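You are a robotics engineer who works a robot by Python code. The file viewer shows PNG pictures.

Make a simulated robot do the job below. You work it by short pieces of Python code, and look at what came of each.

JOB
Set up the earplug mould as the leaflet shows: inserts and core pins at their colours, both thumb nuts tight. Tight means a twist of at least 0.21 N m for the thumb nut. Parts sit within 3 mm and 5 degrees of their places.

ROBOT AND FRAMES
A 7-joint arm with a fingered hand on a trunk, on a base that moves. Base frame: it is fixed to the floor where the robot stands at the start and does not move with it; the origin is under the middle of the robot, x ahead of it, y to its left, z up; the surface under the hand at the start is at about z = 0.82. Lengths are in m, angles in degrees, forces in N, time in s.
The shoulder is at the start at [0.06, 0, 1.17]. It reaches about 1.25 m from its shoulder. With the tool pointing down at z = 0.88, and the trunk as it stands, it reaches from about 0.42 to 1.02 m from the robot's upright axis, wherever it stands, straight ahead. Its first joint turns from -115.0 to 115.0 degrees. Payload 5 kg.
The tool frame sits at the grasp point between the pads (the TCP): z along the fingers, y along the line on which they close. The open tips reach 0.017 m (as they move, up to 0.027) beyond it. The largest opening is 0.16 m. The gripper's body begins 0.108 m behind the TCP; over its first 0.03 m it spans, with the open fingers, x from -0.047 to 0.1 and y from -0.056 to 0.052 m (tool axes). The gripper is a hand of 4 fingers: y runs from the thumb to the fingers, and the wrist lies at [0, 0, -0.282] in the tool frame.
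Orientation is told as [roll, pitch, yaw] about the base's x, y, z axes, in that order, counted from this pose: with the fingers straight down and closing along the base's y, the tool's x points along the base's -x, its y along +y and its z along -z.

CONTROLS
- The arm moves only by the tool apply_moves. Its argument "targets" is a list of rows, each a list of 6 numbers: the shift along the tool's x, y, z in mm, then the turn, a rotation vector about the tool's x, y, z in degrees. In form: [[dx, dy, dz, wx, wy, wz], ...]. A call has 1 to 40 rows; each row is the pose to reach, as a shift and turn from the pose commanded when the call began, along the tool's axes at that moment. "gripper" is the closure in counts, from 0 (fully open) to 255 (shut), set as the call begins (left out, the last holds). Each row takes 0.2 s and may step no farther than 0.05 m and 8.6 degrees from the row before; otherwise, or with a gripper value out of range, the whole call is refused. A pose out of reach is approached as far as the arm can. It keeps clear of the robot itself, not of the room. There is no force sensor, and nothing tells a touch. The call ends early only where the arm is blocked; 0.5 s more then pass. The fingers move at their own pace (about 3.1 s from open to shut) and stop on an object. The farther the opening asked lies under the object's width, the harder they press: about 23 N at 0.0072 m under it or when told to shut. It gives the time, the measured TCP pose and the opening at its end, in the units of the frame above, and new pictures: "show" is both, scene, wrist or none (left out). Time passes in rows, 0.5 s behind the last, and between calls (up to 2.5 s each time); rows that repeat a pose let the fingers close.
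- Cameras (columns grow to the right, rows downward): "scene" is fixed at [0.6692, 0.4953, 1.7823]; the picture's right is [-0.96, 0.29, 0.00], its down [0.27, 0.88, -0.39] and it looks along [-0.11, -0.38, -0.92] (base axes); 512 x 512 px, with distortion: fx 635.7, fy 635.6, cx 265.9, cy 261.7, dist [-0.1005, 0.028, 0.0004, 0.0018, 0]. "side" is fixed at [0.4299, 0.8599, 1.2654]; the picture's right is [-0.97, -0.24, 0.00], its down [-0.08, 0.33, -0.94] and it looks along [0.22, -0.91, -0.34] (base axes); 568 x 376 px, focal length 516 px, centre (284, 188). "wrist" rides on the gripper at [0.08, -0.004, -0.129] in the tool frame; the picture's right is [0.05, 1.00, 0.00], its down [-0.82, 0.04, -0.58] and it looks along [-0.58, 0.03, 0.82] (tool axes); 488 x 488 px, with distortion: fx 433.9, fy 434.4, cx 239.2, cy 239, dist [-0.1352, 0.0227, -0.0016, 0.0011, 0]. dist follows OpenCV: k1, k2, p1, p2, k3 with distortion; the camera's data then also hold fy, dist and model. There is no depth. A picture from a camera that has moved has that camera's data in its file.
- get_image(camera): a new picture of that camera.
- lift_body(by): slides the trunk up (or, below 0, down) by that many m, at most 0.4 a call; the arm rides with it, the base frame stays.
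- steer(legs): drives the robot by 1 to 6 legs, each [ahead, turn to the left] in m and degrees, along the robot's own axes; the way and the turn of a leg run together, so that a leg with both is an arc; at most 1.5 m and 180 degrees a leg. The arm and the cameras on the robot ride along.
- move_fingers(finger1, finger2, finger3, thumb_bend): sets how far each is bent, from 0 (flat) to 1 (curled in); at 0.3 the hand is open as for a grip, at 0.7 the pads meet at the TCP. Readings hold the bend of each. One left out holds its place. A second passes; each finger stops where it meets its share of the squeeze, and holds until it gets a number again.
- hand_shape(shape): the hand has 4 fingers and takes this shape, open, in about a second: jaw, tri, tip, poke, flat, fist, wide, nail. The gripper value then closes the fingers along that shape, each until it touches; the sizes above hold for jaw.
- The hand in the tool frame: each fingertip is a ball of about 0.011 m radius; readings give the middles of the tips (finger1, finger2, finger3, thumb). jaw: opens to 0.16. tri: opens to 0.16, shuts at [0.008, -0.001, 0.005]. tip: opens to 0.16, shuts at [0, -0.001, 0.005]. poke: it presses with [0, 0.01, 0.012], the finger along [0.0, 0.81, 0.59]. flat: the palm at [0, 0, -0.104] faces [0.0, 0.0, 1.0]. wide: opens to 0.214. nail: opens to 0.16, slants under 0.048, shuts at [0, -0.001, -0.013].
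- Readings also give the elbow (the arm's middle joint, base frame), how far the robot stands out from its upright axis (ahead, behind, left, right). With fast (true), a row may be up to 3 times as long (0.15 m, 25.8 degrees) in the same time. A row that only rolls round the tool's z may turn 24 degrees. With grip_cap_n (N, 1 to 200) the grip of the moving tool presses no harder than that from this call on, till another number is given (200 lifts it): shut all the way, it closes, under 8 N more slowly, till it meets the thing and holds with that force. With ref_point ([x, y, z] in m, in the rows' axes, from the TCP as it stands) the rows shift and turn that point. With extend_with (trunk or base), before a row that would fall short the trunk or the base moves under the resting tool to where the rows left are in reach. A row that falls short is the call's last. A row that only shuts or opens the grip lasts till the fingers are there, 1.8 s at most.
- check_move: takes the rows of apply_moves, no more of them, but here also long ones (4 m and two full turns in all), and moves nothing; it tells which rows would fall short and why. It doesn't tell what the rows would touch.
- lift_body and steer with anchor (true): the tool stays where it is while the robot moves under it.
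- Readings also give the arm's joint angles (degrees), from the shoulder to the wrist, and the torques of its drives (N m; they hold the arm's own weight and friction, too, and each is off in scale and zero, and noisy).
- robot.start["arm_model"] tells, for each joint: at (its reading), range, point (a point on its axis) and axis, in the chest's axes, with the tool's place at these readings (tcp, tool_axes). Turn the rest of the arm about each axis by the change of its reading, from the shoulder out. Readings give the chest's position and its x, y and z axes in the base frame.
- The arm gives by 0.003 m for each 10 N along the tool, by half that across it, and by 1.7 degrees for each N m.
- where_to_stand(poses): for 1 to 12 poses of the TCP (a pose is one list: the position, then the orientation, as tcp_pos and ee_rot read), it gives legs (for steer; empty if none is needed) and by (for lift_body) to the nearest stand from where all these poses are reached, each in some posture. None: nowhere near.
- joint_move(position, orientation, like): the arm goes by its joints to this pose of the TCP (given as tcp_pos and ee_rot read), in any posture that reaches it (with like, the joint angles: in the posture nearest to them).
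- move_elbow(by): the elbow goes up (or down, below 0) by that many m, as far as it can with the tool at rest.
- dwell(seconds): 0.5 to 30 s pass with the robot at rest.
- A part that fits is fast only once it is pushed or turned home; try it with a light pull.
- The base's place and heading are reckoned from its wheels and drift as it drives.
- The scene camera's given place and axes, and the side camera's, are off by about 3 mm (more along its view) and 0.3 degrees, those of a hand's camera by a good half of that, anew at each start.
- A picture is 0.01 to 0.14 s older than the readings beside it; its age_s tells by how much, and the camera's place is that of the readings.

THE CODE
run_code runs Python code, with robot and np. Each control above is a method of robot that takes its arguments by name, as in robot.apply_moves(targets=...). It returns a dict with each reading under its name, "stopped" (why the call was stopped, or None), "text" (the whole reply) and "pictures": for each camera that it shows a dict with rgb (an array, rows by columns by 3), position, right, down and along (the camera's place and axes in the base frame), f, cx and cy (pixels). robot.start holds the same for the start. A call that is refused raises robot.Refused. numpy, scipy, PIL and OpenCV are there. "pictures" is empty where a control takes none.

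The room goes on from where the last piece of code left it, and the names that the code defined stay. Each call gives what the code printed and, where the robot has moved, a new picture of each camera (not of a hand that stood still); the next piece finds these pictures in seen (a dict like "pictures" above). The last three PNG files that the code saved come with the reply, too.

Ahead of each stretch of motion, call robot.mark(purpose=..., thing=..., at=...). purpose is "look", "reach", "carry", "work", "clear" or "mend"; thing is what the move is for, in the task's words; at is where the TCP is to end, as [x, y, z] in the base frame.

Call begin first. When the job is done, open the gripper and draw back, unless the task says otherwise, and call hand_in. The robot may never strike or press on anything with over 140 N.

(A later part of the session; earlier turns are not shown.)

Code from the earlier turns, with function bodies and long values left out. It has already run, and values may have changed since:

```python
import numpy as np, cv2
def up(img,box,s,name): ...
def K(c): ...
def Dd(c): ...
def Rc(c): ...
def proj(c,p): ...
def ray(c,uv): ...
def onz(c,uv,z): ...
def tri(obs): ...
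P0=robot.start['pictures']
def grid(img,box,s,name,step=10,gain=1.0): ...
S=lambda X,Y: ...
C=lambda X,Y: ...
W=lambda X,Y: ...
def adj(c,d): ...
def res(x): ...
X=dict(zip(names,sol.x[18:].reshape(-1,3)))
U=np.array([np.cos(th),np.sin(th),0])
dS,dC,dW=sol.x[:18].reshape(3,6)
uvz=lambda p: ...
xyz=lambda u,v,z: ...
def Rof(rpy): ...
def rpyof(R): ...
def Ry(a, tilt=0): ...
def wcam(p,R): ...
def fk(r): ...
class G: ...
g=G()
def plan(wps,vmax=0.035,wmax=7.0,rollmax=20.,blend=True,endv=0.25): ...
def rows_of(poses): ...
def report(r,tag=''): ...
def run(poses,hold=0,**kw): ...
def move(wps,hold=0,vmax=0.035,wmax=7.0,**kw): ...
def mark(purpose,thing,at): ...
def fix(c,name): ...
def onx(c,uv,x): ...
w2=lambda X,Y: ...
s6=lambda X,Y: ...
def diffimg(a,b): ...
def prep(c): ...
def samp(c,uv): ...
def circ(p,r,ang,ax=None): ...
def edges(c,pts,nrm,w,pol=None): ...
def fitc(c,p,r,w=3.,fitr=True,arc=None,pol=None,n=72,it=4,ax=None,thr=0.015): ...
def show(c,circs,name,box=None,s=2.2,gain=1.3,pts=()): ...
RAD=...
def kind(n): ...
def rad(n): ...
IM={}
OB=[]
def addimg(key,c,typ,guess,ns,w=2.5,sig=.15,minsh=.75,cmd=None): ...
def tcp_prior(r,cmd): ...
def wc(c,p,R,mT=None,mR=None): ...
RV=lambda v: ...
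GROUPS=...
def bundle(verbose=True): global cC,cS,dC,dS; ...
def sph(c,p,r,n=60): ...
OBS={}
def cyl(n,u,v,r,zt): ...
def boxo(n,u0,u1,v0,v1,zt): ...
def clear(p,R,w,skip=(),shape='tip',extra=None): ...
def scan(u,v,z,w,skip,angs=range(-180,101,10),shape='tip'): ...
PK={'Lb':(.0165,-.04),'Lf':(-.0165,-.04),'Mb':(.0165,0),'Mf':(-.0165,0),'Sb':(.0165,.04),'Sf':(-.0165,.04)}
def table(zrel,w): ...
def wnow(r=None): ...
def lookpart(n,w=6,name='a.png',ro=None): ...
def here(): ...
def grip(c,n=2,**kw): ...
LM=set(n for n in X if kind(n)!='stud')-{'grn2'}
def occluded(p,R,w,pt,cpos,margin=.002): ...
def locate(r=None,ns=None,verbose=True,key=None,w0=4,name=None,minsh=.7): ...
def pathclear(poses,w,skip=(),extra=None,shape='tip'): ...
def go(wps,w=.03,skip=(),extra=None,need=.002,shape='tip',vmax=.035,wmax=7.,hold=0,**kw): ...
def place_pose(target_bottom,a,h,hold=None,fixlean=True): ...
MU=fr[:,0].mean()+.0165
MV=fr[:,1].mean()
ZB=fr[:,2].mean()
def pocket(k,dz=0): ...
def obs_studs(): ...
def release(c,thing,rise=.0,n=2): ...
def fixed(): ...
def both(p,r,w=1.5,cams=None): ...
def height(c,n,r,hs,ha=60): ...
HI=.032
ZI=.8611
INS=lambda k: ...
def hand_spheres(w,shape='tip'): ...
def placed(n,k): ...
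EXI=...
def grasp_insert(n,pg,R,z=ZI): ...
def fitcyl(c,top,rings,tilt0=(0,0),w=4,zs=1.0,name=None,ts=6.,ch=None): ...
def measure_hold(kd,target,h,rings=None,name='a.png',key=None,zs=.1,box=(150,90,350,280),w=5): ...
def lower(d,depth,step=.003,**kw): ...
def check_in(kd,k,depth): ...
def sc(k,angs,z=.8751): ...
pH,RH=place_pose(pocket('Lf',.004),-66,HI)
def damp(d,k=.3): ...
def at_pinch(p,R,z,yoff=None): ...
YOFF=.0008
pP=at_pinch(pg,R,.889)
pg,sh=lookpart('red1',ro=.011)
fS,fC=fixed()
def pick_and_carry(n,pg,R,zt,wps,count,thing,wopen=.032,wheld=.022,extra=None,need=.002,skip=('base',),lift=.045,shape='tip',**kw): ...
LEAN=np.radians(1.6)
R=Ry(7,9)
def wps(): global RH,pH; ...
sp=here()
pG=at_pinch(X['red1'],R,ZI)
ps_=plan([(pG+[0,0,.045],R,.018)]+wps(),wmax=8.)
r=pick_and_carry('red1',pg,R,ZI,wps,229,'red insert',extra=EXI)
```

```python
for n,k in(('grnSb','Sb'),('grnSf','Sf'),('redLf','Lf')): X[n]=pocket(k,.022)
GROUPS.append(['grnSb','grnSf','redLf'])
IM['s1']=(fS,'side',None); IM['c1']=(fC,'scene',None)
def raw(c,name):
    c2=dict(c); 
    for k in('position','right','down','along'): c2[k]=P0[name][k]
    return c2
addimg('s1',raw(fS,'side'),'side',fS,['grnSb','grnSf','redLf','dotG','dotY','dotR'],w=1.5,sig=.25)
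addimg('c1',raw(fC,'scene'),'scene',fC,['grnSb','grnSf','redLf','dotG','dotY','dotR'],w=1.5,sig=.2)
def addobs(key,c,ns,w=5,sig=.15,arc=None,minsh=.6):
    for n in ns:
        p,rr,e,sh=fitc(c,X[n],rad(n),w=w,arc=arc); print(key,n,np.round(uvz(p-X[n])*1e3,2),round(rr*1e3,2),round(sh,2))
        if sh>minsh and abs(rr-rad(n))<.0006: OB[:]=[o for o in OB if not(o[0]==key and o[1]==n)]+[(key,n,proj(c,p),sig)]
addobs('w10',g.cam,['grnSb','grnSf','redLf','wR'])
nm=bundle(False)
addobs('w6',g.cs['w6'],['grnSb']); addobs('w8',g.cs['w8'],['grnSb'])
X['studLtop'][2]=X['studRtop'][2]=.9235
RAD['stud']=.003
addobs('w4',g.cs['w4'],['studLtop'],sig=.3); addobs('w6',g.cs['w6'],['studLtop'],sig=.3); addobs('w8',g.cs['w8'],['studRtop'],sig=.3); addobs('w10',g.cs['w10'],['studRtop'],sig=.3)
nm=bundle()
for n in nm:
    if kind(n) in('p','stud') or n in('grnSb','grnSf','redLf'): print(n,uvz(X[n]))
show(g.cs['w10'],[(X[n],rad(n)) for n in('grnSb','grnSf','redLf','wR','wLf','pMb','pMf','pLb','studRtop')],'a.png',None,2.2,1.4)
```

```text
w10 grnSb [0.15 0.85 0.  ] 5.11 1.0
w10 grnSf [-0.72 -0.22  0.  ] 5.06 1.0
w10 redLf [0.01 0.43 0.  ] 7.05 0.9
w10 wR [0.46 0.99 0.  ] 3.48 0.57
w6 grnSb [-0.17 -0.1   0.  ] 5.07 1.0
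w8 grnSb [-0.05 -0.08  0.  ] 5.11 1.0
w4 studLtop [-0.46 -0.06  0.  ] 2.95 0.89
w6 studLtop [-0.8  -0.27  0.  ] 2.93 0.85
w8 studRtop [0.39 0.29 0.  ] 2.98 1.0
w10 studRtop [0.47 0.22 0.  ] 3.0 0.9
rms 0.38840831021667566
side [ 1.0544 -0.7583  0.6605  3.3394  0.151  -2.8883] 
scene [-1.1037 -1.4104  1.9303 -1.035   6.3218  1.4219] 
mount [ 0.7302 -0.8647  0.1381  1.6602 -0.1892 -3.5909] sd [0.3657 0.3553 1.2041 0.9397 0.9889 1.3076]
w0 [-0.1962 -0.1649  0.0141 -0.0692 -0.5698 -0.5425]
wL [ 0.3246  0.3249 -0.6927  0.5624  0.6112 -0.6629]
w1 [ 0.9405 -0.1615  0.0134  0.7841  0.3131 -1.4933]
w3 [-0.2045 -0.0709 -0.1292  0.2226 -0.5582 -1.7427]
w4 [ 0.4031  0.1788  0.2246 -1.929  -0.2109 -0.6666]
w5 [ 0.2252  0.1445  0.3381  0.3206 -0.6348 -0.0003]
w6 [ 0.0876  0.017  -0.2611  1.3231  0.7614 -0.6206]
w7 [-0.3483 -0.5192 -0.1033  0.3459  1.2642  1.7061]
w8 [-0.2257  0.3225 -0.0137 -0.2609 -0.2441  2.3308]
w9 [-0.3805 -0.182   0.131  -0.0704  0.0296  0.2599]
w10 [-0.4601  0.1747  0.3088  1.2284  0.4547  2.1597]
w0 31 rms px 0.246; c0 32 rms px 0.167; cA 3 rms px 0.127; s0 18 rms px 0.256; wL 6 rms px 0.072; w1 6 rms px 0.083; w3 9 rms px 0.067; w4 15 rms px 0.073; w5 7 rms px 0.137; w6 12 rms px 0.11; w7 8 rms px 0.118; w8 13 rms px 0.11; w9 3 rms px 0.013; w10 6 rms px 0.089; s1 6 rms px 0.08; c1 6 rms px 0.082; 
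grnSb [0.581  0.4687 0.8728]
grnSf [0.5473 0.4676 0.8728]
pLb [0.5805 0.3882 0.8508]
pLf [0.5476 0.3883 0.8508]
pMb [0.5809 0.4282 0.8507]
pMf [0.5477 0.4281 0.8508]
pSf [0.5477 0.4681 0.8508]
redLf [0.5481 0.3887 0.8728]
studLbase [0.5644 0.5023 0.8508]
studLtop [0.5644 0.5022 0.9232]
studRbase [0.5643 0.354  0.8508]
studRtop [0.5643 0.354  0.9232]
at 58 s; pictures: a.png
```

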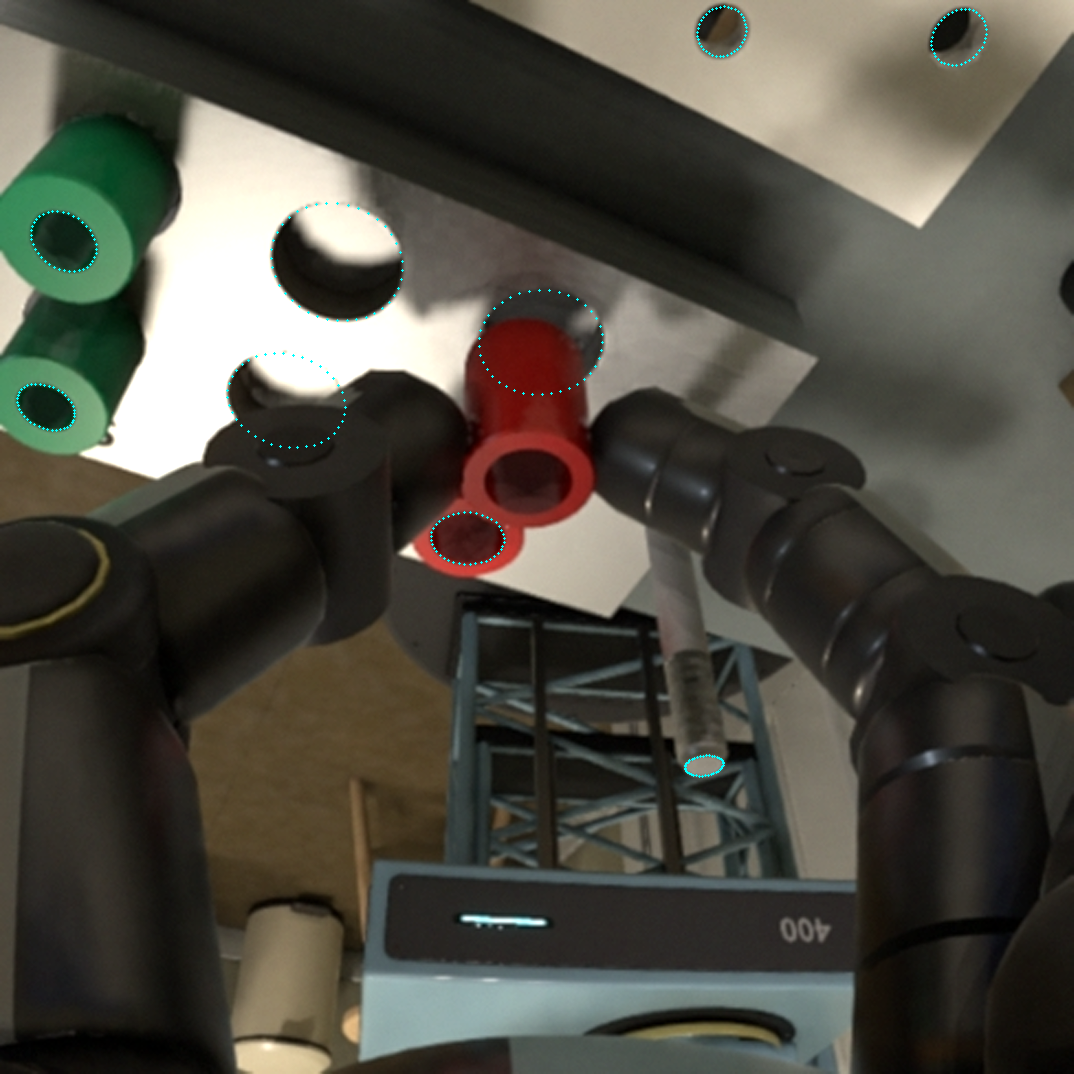

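```python
def sync():
    global MU,MV,ZB,ZI
    a=np.array([uvz(X['p'+k])-[PK[k][0],PK[k][1],0] for k in('Mb','Mf','Sf','Lf')]+[uvz(X['studRtop'])+[0,.074,0],uvz(X['studLtop'])-[0,.074,0]])
    MU,MV=a[:,0].mean(),a[:,1].mean(); ZB=a[:4,2].mean(); ZI=X['yel1'][2]; print('mould',MU,MV,ZB,'spread',a[:,:2].std(0)*1e3,'ZI',ZI)
    for k in PK: X['p'+k]=pocket(k)
    obs_studs()
sync()
LM|={'grnSb','grnSf','redLf','studRtop','studLtop'}; LM.discard('yel2')
INS=lambda k:[(RAD[k]+.00005,0,'all',0),(.011,.031,'near',75)]
g.hold=(g.hold[0]+[-.0006,-.0006,0],g.hold[1])
d,ax,sh=measure_hold('red',pocket('Lb'),HI)
```

```text
mould 0.5642641185519314 0.4281681343875087 0.8507510325392359 spread [0.1124 0.0978] ZI 0.8608051026528295
located by 6 ['grnSb', 'grnSf', 'pMb', 'redLf', 'studRtop', 'wLf'] rms px 0.15 true-cmd mm [-0.77  0.36  0.02] rot [0.17 0.08 0.27]
fit [ 0.3062  0.0128 -0.0007  0.1686 -0.733 ] [1.0, 0.76] in tool [-1.8412 -0.6201  0.1686] bottom-target [-3.2991  2.2546  4.5332]
at 58 s; pictures: a.png
```

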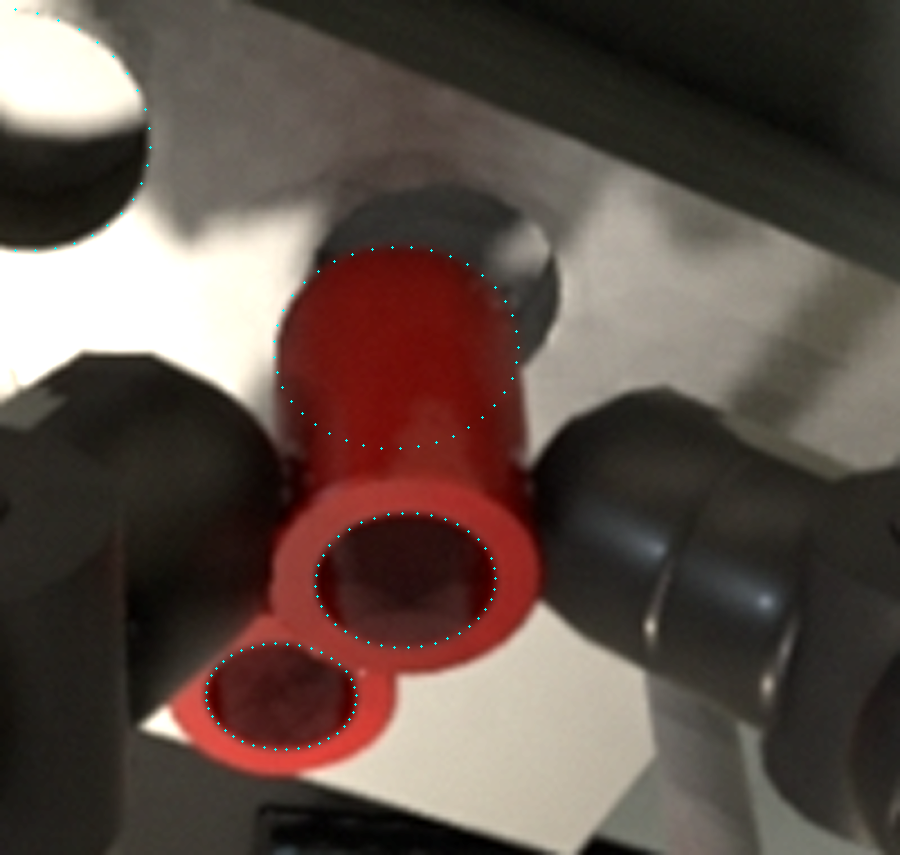

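```python
def lower(d,depth,step=.003,**kw):
    dz=d[2]; p1=g.p-np.r_[d[:2],0]; zs=([dz-.0005] if np.hypot(*d[:2])>.002 else [])+[dz-(dz-.0015)*.5,.0012]+list(np.linspace(.0012,-depth,int(np.ceil((depth+.0012)/step))+1)[1:])
    return run([(p1-[0,0,dz-z],g.R) for z in zs],**kw)
r=lower(damp(d),.009,show='wrist')
e,x=check_in('red','Lb',.009)
```

```text
t 59.6 uvz [0.5826 0.3879 0.8744] err mm [-0.8  0.3  0.8] rot err [ 0.09  0.11 -0.08] w 0.0177 stopped None
located by 5 ['pMb', 'redLf', 'studRtop', 'wLf', 'wR'] rms px 0.25 true-cmd mm [-0.03  0.44  0.28] rot [ 0.13  0.04 -0.12]
slip in the grip [-0.0093 -0.0052  0.0005] [1.0] top off [ 0.5994 -0.218   0.2672]
at 60 s; pictures: scene, wrist, side, a.png
```

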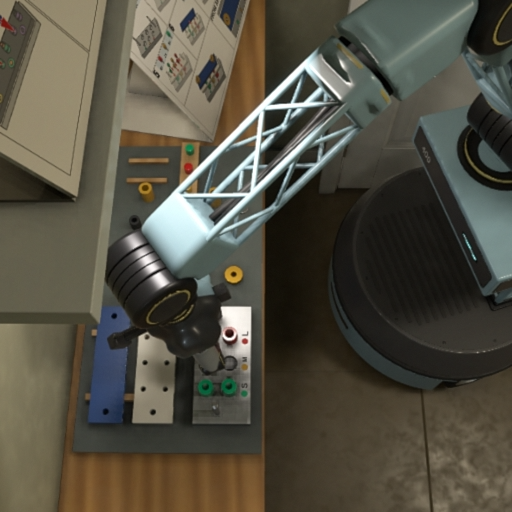

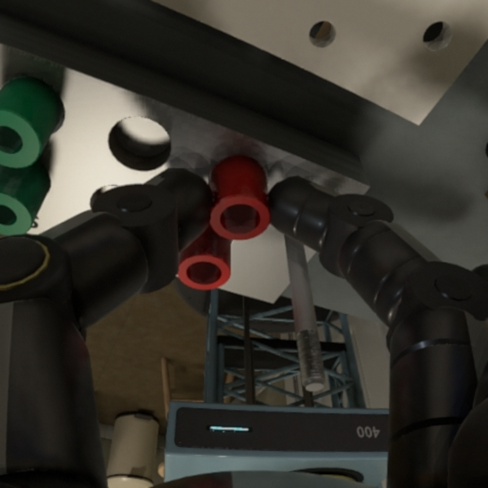

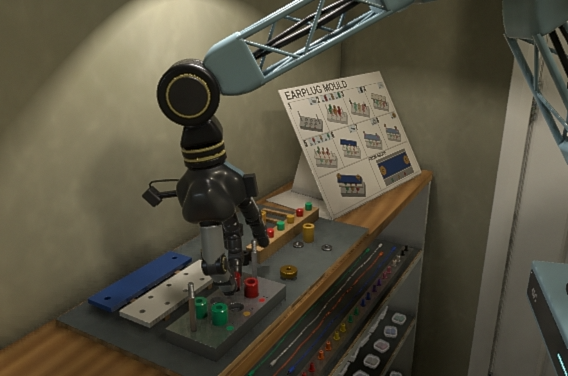

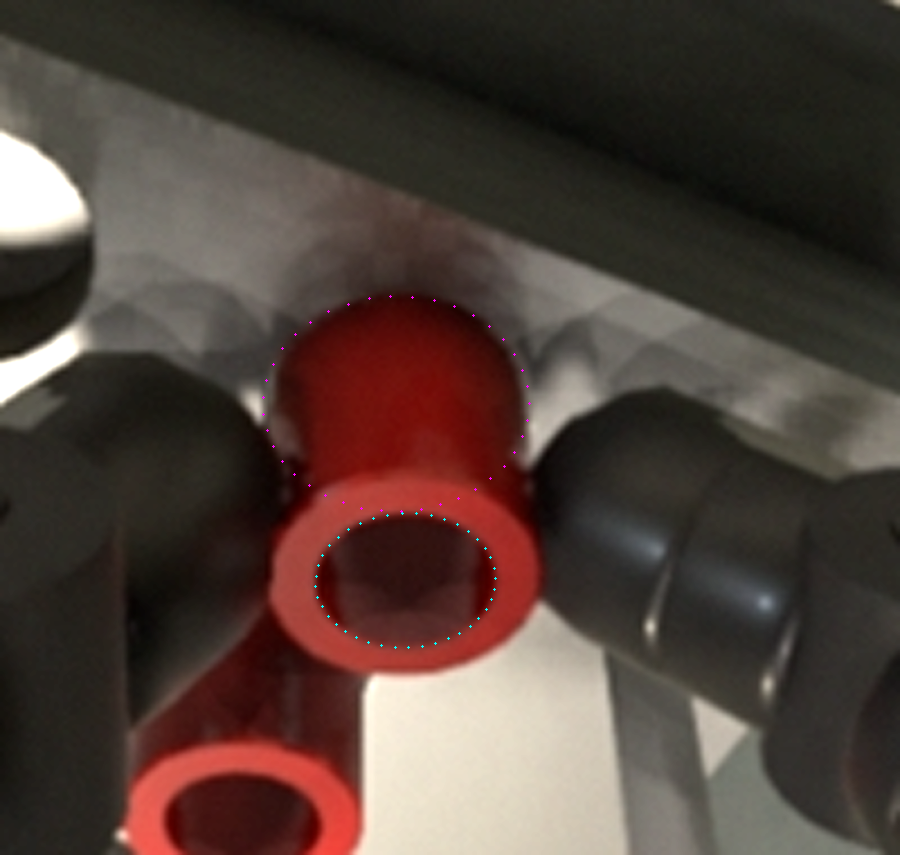

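```python
def resync_obs():
    for n in list(OBS):
        if n in X and kind(n)!='stud' and OBS[n][0]=='c':
            u,v,z=uvz(X[n]); OBS[n]=('c',u,v,OBS[n][3],z)
    for k in PK:
        if 'in'+k in OBS: cyl('in'+k,MU+PK[k][0],MV+PK[k][1],.011,ZB+.022)
    boxo('rack',.6093,.6395,.037,.2686,.855)
X['yel2']=fitc(adj(fC0:=robot.get_image(camera='scene')['pictures']['scene'],dC),np.r_[X['yel2'][:2],ZI],.006,w=1.5)[0] if False else np.r_[X['yel2'][:2],ZI]+.0008*U
placed('red1','Lb'); resync_obs()
c=g.cam; pM,RM=g.true
print('f2 DIP',onx(c,(362,207),.012),'PIP',onx(c,(455,289),.013),'th IP',onx(c,(135,202),.015),'MCP',onx(c,(8,265),.016))
YOFF=0.
mark('clear','red insert',g.p+[0,0,.06])
r=run([(g.p-[0,0,.0008]-.0004*U,g.R)]*2,gripper=207); print(r['fingertips'])
R=Ry(-3); pg=X['yel1']; pP=at_pinch(pg,R,.889)
mark('reach','yellow insert',at_pinch(pg,R,ZI)); g.droop=True
r=go([(g.p+[0,0,.035],g.R,.02),(xyz(.607,.36,.935),Ry(-150,7)),(xyz(.615,.25,.935),Ry(-80,4)),(xyz(.65,.17,.925),Ry(-15)),(np.r_[pP[:2],.9],R),(pP,R,.02)],w=.031,skip=('base','inLb'),wmax=8,gripper=204,show='wrist',hold=1); print(r['fingertips'])
pg,sh=lookpart('yel1',ro=.011); locate(key='w11')
fS,fC=fixed()
for k in('Lb',):
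    p,e=both(pocket(k,.022),.007); print(k,uvz(p-pocket(k))*1e3,e)
```

```text
f2 DIP [ 0.012   0.0378 -0.011 ] PIP [ 0.013   0.0525 -0.0506] th IP [ 0.015  -0.0323 -0.0195] MCP [ 0.016  -0.0564 -0.0522]
 t 61.3 uvz [0.5824 0.3884 0.872 ] err mm [-0.5  0.8 -0.8] rot err [ 0.09  0.11 -0.08] w 0.0312 stopped None
[[0.0305, 0.1252, -0.0148], [-0.0001, 0.0259, 0.006], [-0.0304, 0.1238, -0.0134], [-0.0002, -0.0278, 0.0042]]
clearance 5.5 mm to studR at row 5 of 24
 t 66.5 uvz [0.6965 0.1335 0.8881] err mm [ 0.9  0.6 -0.9] rot err [ 0.2   0.25 -0.12] w 0.0322 stopped None
[[0.0305, 0.1252, -0.0148], [-0.0001, 0.0259, 0.006], [-0.0301, 0.1251, -0.0142], [-0.0002, -0.0278, 0.0042]]
yel1 seen - map mm [-0.63 -0.33  0.  ] r 6.13 res 0.06 share 1.0
   outer [-0.97 -0.33  0.  ] 11.11 0.93
located by 1 ['yel1'] rms px 0.01 true-cmd mm [ 0.82  0.3  -0.26] rot [ 0.1   0.12 -0.06]
Lb [-0.3122  0.0654 22.0877] [array([ 0., -0.]), array([-0.,  0.])]
at 67 s; pictures: scene, wrist, side, a.png
```

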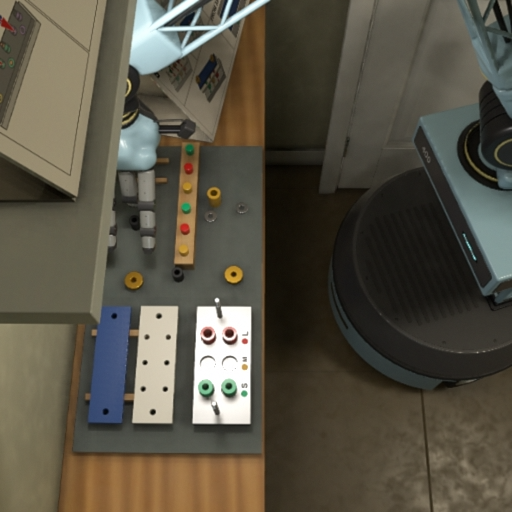

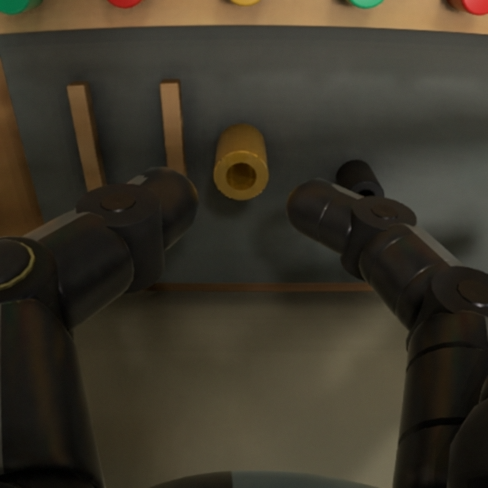

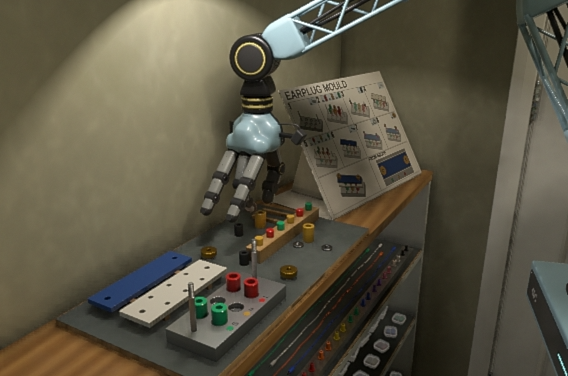

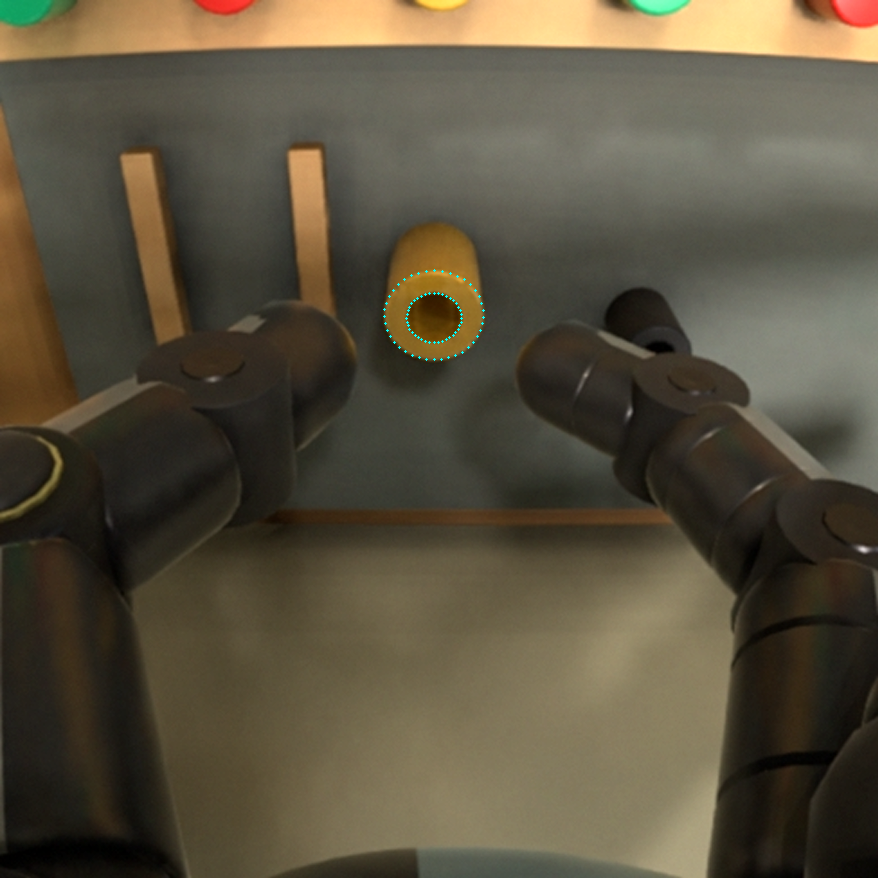

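```python
X['redLb']=pocket('Lb',.022); GROUPS[-1].append('redLb')
addobs('s1',fS,[]); 
def wps():
    global pH,RH
    pH,RH=place_pose(pocket('Mb',.004),Ry(-80),HI)
    return [(xyz(.64,.22,.935),Ry(-35)),(xyz(.615,.34,.943),RH),(xyz(.595,.42,.935),RH),(pH+[0,0,.026],RH,.025),(pH,RH,.018)]
r=pick_and_carry('yel1',pg,R,ZI,wps,229,'yellow insert',extra=EXI)
d,ax,sh=measure_hold('yel',pocket('Mb'),HI,key='w12')
```

```text
clearance 9.2 mm to sp1 at row 2 of 3
 t 67.6 uvz [0.6953 0.1325 0.86  ] err mm [ 0.2 -0.2 -0.8] rot err [ 0.07  0.19 -0.22] w 0.0322 stopped None
clearance 6.0 mm to studR at row 11 of 19
 t 72.7 uvz [0.5809 0.4294 0.8861] err mm [ 0.1  1.2 -0.7] rot err [-0.08  0.21  0.18] w 0.0188 stopped None
[[0.0298, 0.0935, 0.0046], [-0.0007, 0.0191, 0.0057], [-0.0304, 0.0971, 0.0042], [0.0002, -0.0198, 0.0042]]
located by 15 ['dotG', 'dotY', 'grnSb', 'grnSf', 'nutB', 'nutF', 'pMf', 'pin1', 'pin2', 'sp1', 'sp2', 'studRtop', 'wMb', 'wR', 'wSf'] rms px 0.16 true-cmd mm [0.25 0.24 0.31] rot [-0.18  0.12  0.18]
fit [ 1.1625 -0.4559  0.0051  0.0319  0.4861] [0.92, 0.92] in tool [-0.6542  1.0633  0.0249] bottom-target [ 1.3946 -0.4876  4.319 ]
at 73 s; pictures: scene, wrist, side, a.png
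```

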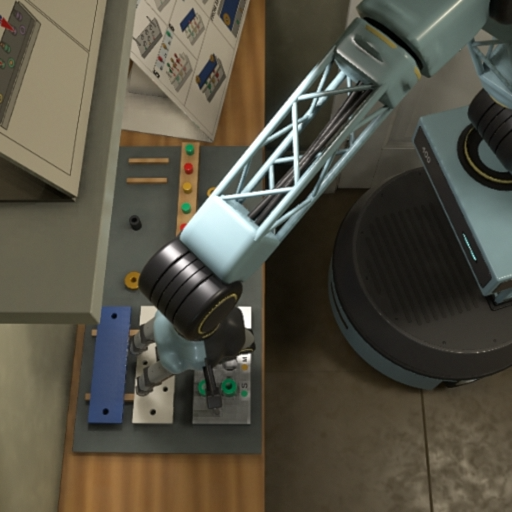

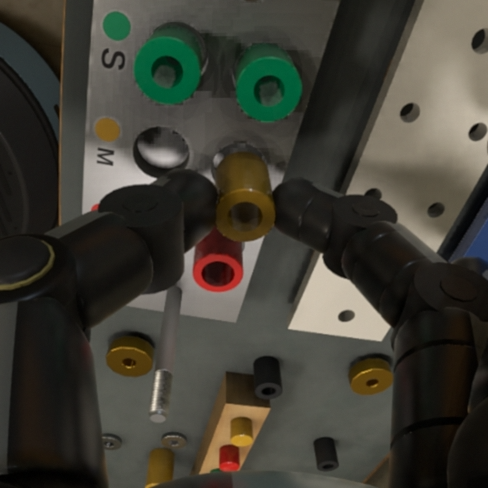

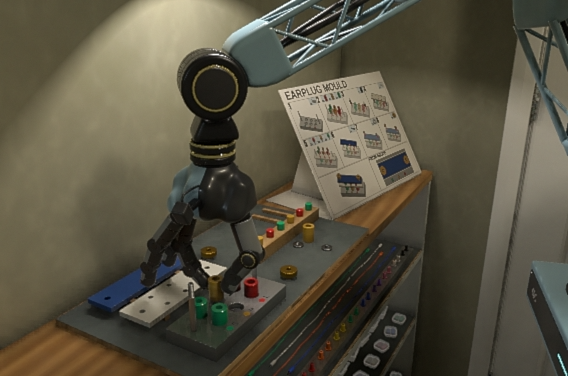

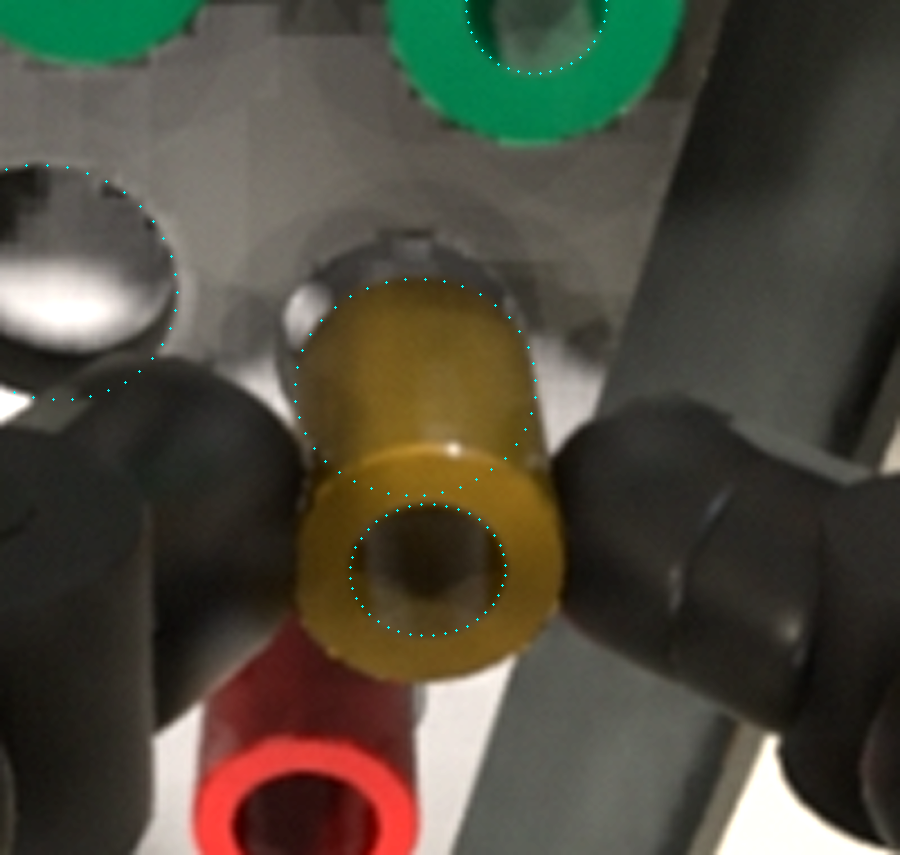

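```python
r=lower(damp(d),.009,show='wrist')
e,x=check_in('yel','Mb',.009)
assert abs(e[2])<1.5 and np.hypot(*x[:2])<.8 and np.hypot(*e[:2])<1.3
placed('yel1','Mb'); YOFF=.0006
mark('clear','yellow insert',g.p+[0,0,.06])
r=run([(g.p-[0,0,.0008],g.R)]*2,gripper=207)
R=Ry(12); pg=X['yel2']; pP=at_pinch(pg,R,.89)
mark('reach','yellow insert',at_pinch(pg,R,ZI)); g.droop=True
r=go([(g.p+[0,0,.035],g.R,.02),(xyz(.60,.40,.95),Ry(-76)),(xyz(.60,.30,.95),Ry(-45)),(xyz(.582,.17,.925),Ry(5)),(np.r_[pP[:2],.905],R),(pP,R,.02)],w=.031,skip=('base','inMb'),wmax=8,gripper=204,show='wrist',hold=1); print(r['fingertips'])
pg,sh=lookpart('yel2',ro=.011,name='b.png'); locate(key='w13')
fS,fC=fixed()
p,e=both(pocket('Mb',.022),.006); print(uvz(p-pocket('Mb'))*1e3,e)
```

```text
t 74.2 uvz [0.5789 0.4297 0.873 ] err mm [-0.5  0.9 -0.5] rot err [-0.1   0.01  0.18] w 0.0188 stopped None
located by 11 ['dotG', 'dotY', 'grnSb', 'grnSf', 'nutB', 'pin1', 'sp2', 'studRtop', 'wMb', 'wR', 'wSf'] rms px 0.13 true-cmd mm [-0.21  0.1   0.23] rot [-0.13  0.    0.2 ]
slip in the grip [ 0.0222 -0.0126  0.0018] [0.97] top off [-0.349   0.193   0.0118]
 t 75.9 uvz [0.5799 0.4295 0.8727] err mm [ 0.5  0.8 -0. ] rot err [-0.1   0.01  0.18] w 0.03 stopped None
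clearance 8.8 mm to studR at row 5 of 17
 t 79.8 uvz [0.5796 0.1418 0.8893] err mm [-0.9 -0.1 -0.7] rot err [ 0.19 -0.12 -0.12] w 0.0324 stopped None
[[0.0299, 0.1227, -0.0127], [-0.0001, 0.0268, 0.0054], [-0.0294, 0.1239, -0.015], [0.0, -0.0285, 0.0038]]
yel2 seen - map mm [ 0.21 -0.1   0.  ] r 6.12 res 0.05 share 1.0
   outer [-0.16 -0.14  0.  ] 11.09 0.94
located by 6 ['pin2', 'pin3', 'pin4', 'sp1', 'washB', 'washF'] rms px 0.14 true-cmd mm [ 0.12  0.24 -1.2 ] rot [ 0.15 -0.04 -0.16]
[-0.449   0.6882 22.0895] [array([ 0., -0.]), array([-0.,  0.])]
at 80 s; pictures: scene, wrist, side, a.png, b.png
```

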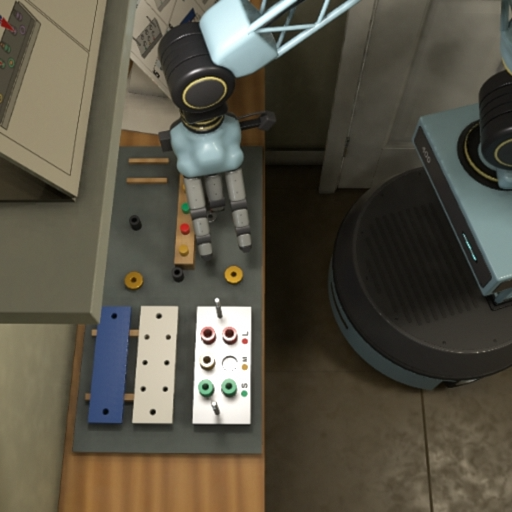

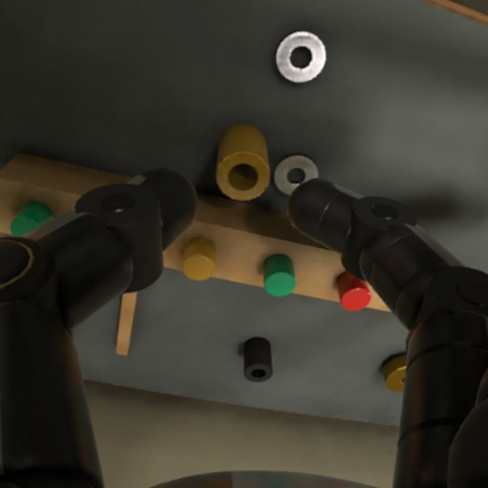

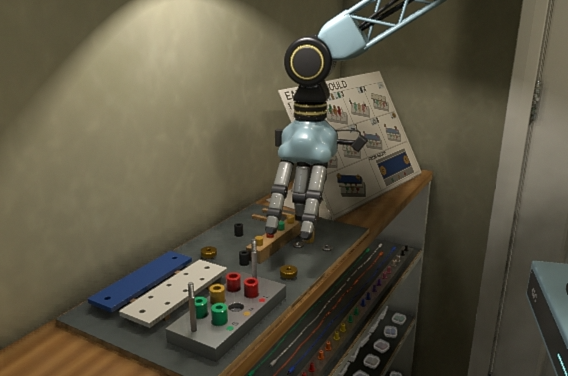

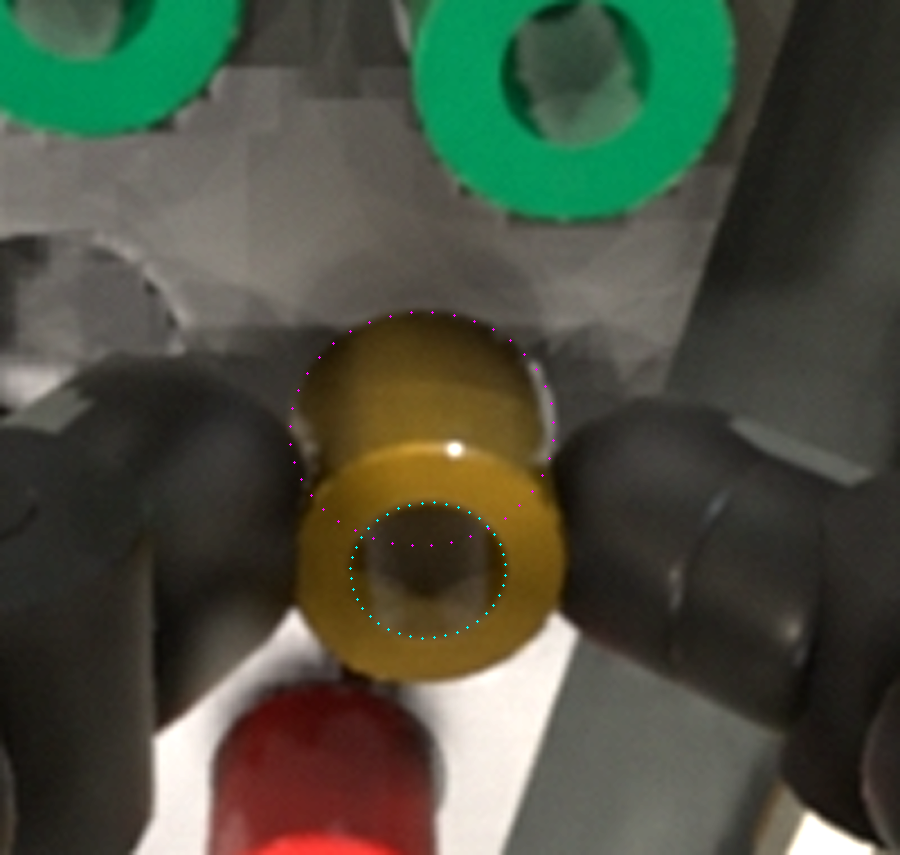

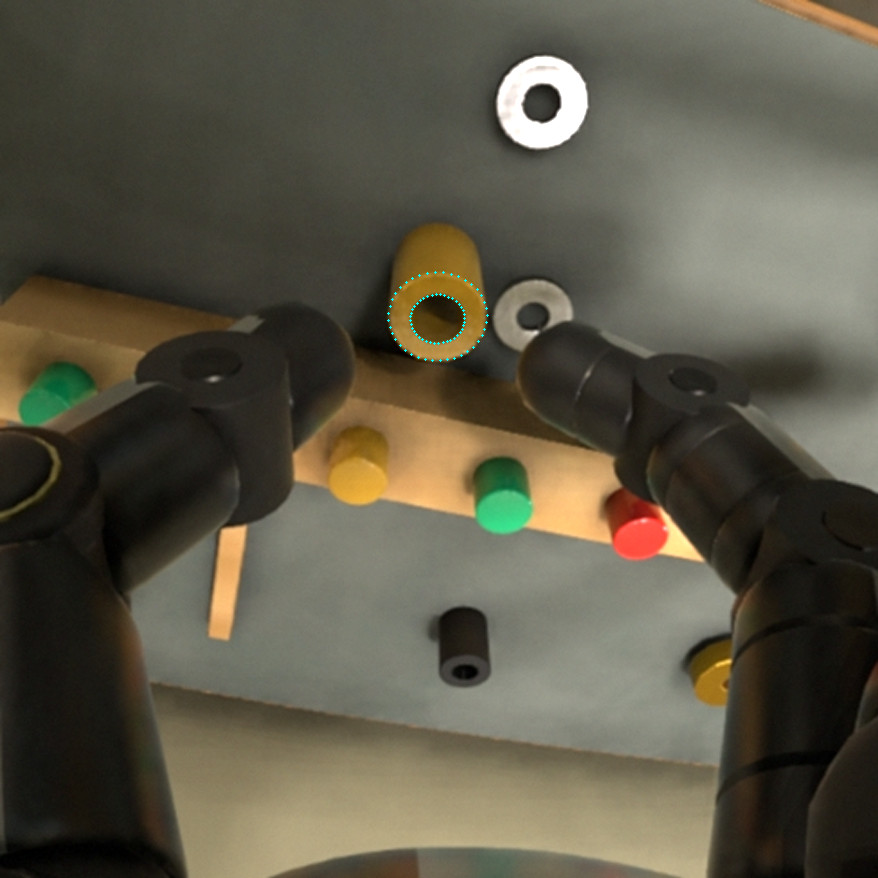

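```python
g.droop=True
for z in(.8788,.880):
    for w in(.02,.026):
        o=[]
        for a in np.arange(-54,-41,2.):
            R_=RV(-Ry(a)[:,0]*LEAN)@Ry(a); p=pocket('Mf'); p[2]=z
            o.append('%d:%.1f(%s)'%((a,)+(lambda d:(d[0]*1e3,d[1]))(min(clear(p+[0,0,dz],R_,w,('base',)) for dz in(0,.005,.012,.025)))))
        print(z,w,' '.join(o))
```

```text
0.8788 0.02 -54:-1.5(inMb) -52:-0.8(inMb) -50:-0.1(inMb) -48:0.6(inMb) -46:0.7(studL) -44:-1.8(studL) -42:-4.3(studL)
0.8788 0.026 -54:-2.2(inMb) -52:-1.4(inMb) -50:-0.6(inMb) -48:0.2(inMb) -46:0.7(studL) -44:-1.8(studL) -42:-4.3(studL)
0.88 0.02 -54:-1.3(inMb) -52:-0.6(inMb) -50:0.0(inMb) -48:0.7(inMb) -46:0.9(studL) -44:-1.6(studL) -42:-4.0(studL)
0.88 0.026 -54:-2.0(inMb) -52:-1.2(inMb) -50:-0.4(inMb) -48:0.4(inMb) -46:0.9(studL) -44:-1.6(studL) -42:-4.0(studL)
at 80 s; pictures: none, as the robot has not moved
```

```python
for tl in(-8,-12,-16):
    for z in(.8788,):
        for w in(.02,.026):
            o=[]
            for a in np.arange(-48,-35,2.):
                R_=RV(-Ry(a)[:,0]*LEAN)@Ry(a,tl); p=at_pinch(pocket('Mf'),R_,z,0)
                o.append('%d:%.1f(%s)'%((a,)+(lambda d:(d[0]*1e3,d[1]))(min(clear(p+[0,0,dz],R_,w,('base',)) for dz in(0,.005,.012,.025)))))
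            print(tl,z,w,' '.join(o))
    print('pick',[(a,clear(at_pinch(X['yel2'],Ry(a,tl),ZI+.001),Ry(a,tl),.032,('yel2',))) for a in(8,12,16)])
```

```text
-8 0.8788 0.02 -48:0.7(inMb) -46:1.3(inMb) -44:2.0(inMb) -42:1.6(studL) -40:-0.8(studL) -38:-3.1(studL) -36:-5.2(studL)
-8 0.8788 0.026 -48:0.3(inMb) -46:1.1(inMb) -44:1.9(inMb) -42:1.6(studL) -40:-0.8(studL) -38:-3.1(studL) -36:-5.2(studL)
pick [(8, (np.float64(6.975965021545003e-05), 'rack')), (12, (np.float64(0.006244438940134621), 'rack')), (16, (np.float64(0.00670250546345), 'rack'))]
-12 0.8788 0.02 -48:0.5(inMb) -46:1.3(inMb) -44:2.0(inMb) -42:2.4(inLf) -40:1.6(inLf) -38:0.0(studL) -36:-2.4(studL)
-12 0.8788 0.026 -48:0.3(inMb) -46:1.1(inMb) -44:1.9(inMb) -42:2.1(inLf) -40:1.1(inLf) -38:0.0(studL) -36:-2.4(studL)
pick [(8, (np.float64(-0.0009479210711470197), 'rack')), (12, (np.float64(0.005420526093018473), 'rack')), (16, (np.float64(0.006635388400203128), 'rack'))]
-16 0.8788 0.02 -48:0.2(inMb) -46:1.0(inMb) -44:1.7(inMb) -42:2.2(inLf) -40:1.4(inLf) -38:0.6(inLf) -36:-0.3(studL)
-16 0.8788 0.026 -48:0.4(inMb) -46:1.2(inMb) -44:2.0(inMb) -42:2.0(inLf) -40:1.1(inLf) -38:0.1(inLf) -36:-0.9(inLf)
pick [(8, (np.float64(-0.0015978267354871244), 'rack')), (12, (np.float64(0.004979398196133602), 'rack')), (16, (np.float64(0.006351854323019808), 'rack'))]
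at 80 s; pictures: none, as the robot has not moved
```

```python
R=Ry(15,-11)
def wps():
    global pH,RH
    pH,RH=place_pose(pocket('Mf',.004),Ry(-43,-11),HI)
    return [(xyz(.565,.24,.955),Ry(-15,-8)),(xyz(.55,.33,.968),Ry(-40,-9)),(xyz(.548,.415,.962),RH),(pH+[0,0,.04],RH,.03),(pH,RH,.018)]
r=pick_and_carry('yel2',pg,R,ZI+.001,wps,229,'yellow insert',extra=EXI,need=.0015)
d,ax,sh=measure_hold('yel',pocket('Mf'),HI,key='w14')
```

```text
clearance 7.0 mm to rack at row 2 of 3
 t 80.9 uvz [0.5809 0.1427 0.861 ] err mm [-0.7  0.6 -0.7] rot err [-0.1 -0.1  0. ] w 0.0324 stopped None
clearance 5.6 mm to inMb at row 14 of 17
 t 86.1 uvz [0.5479 0.4289 0.888 ] err mm [-0.1  1.9  0.4] rot err [ 0.19 -0.12  0.14] w 0.0194 stopped None
[[0.03, 0.0938, 0.0047], [-0.0004, 0.0176, 0.0043], [-0.0304, 0.104, 0.0017], [-0.0003, -0.0213, 0.0036]]
located by 9 ['bR', 'dotG', 'dotY', 'grnSf', 'wLb', 'wLf', 'wMb', 'wMf', 'wR'] rms px 0.08 true-cmd mm [-0.33  0.79 -0.31] rot [ 0.09 -0.04  0.18]
fit [-0.4353 -0.2237  0.0048 -0.0786  0.2433] [1.0, 1.0] in tool [0.9308 0.1404 1.0878] bottom-target [-0.7254  0.43    3.6951]
at 86 s; pictures: scene, wrist, side, a.png
```

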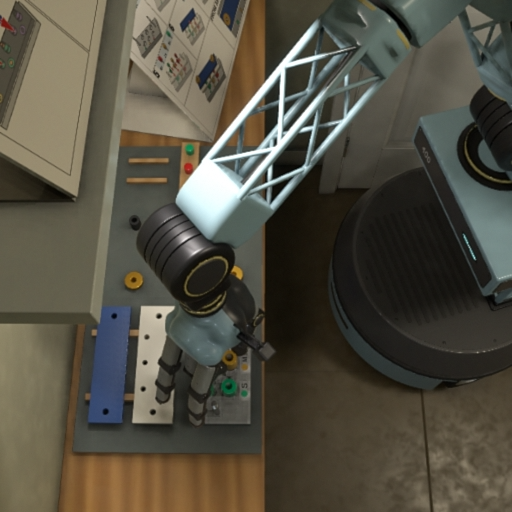

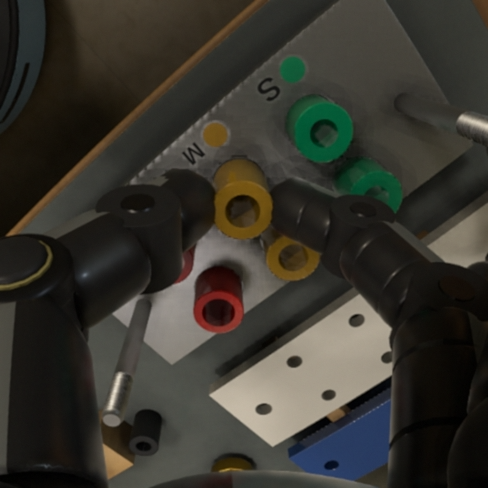

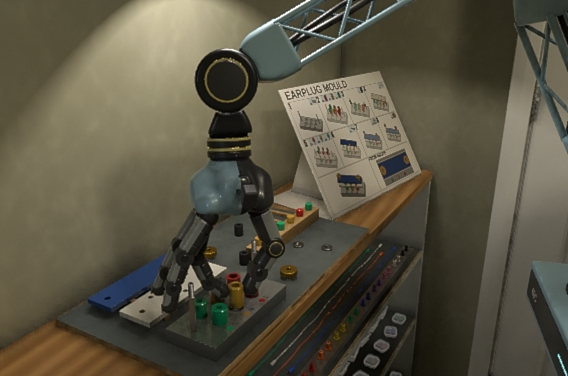

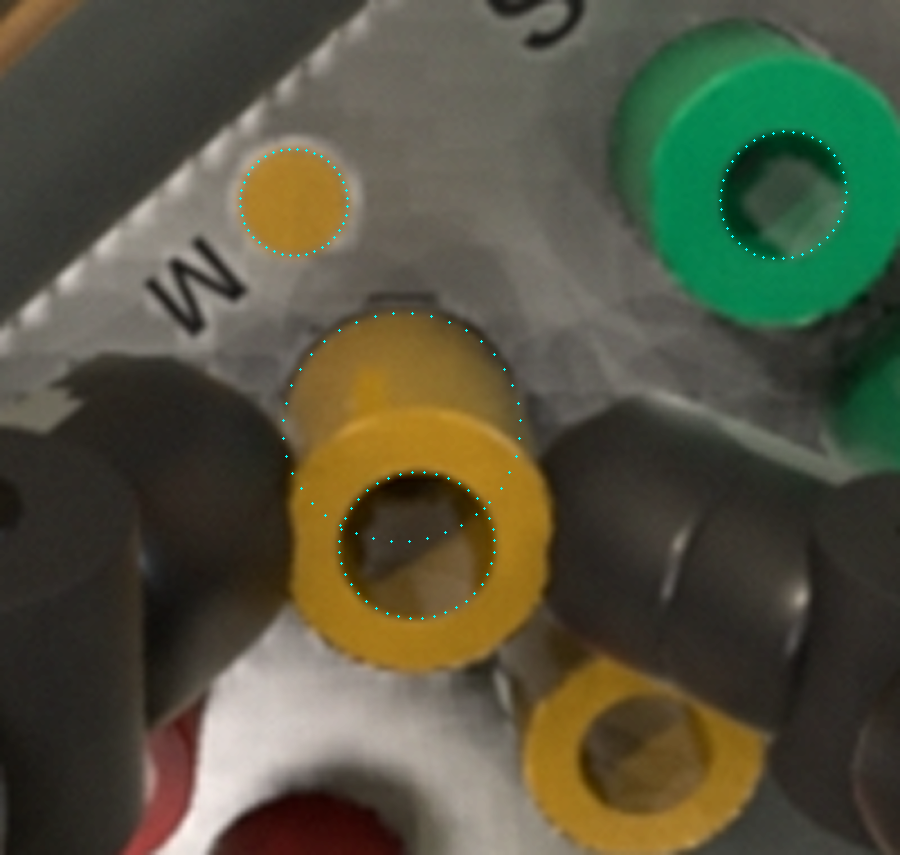

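```python
r=lower(damp(d),.006,show='wrist')
e,x=check_in('yel','Mf',.006)
g.droop=True
u,v,z=uvz(X['sp2']); print('sp2',scan(u,v,z,.028,('sp2',),angs=range(-140,-85,5)))
cyl('inMf',MU-.0165,MV,.011,ZB+.022)
for s_,v in(('studR',MV-.074),('studL',MV+.074)): print(s_,scan(MU,v,ZB+.0225,.026,(s_,'base'),angs=range(-130,-45,10)))
```

```text
t 87.5 uvz [0.5491 0.427  0.8766] err mm [ 0.5  0.1 -1.3] rot err [ 0.19 -0.12  0.14] w 0.0194 stopped None
located by 7 ['dotG', 'dotY', 'grnSf', 'wLb', 'wLf', 'wMf', 'wR'] rms px 0.09 true-cmd mm [-0.61  0.28  0.29] rot [ 0.06 -0.07  0.17]
slip in the grip [0.0084 0.0071 0.0025] [1.0] top off [-0.4152 -0.1338  0.5127]
sp2 -140:-0(rack) -135:1(rack) -130:3(rack) -125:1(sp1) -120:1(sp1) -115:5 -110:2(nutB) -105:-0(nutB) -100:-1(nutB) -95:-1(nutB) -90:-1(rack)
studR -130:-8(inLf) -120:-3(inLf) -110:2(inLf) -100:7 -90:7 -80:7 -70:4 -60:-1(inLb) -50:-5(inLb)
studL -130:-5(inSb) -120:-1(inSb) -110:4 -100:7 -90:7 -80:7 -70:2(inSf) -60:-3(inSf) -50:-8(inSf)
at 87 s; pictures: scene, wrist, side, a.png
```

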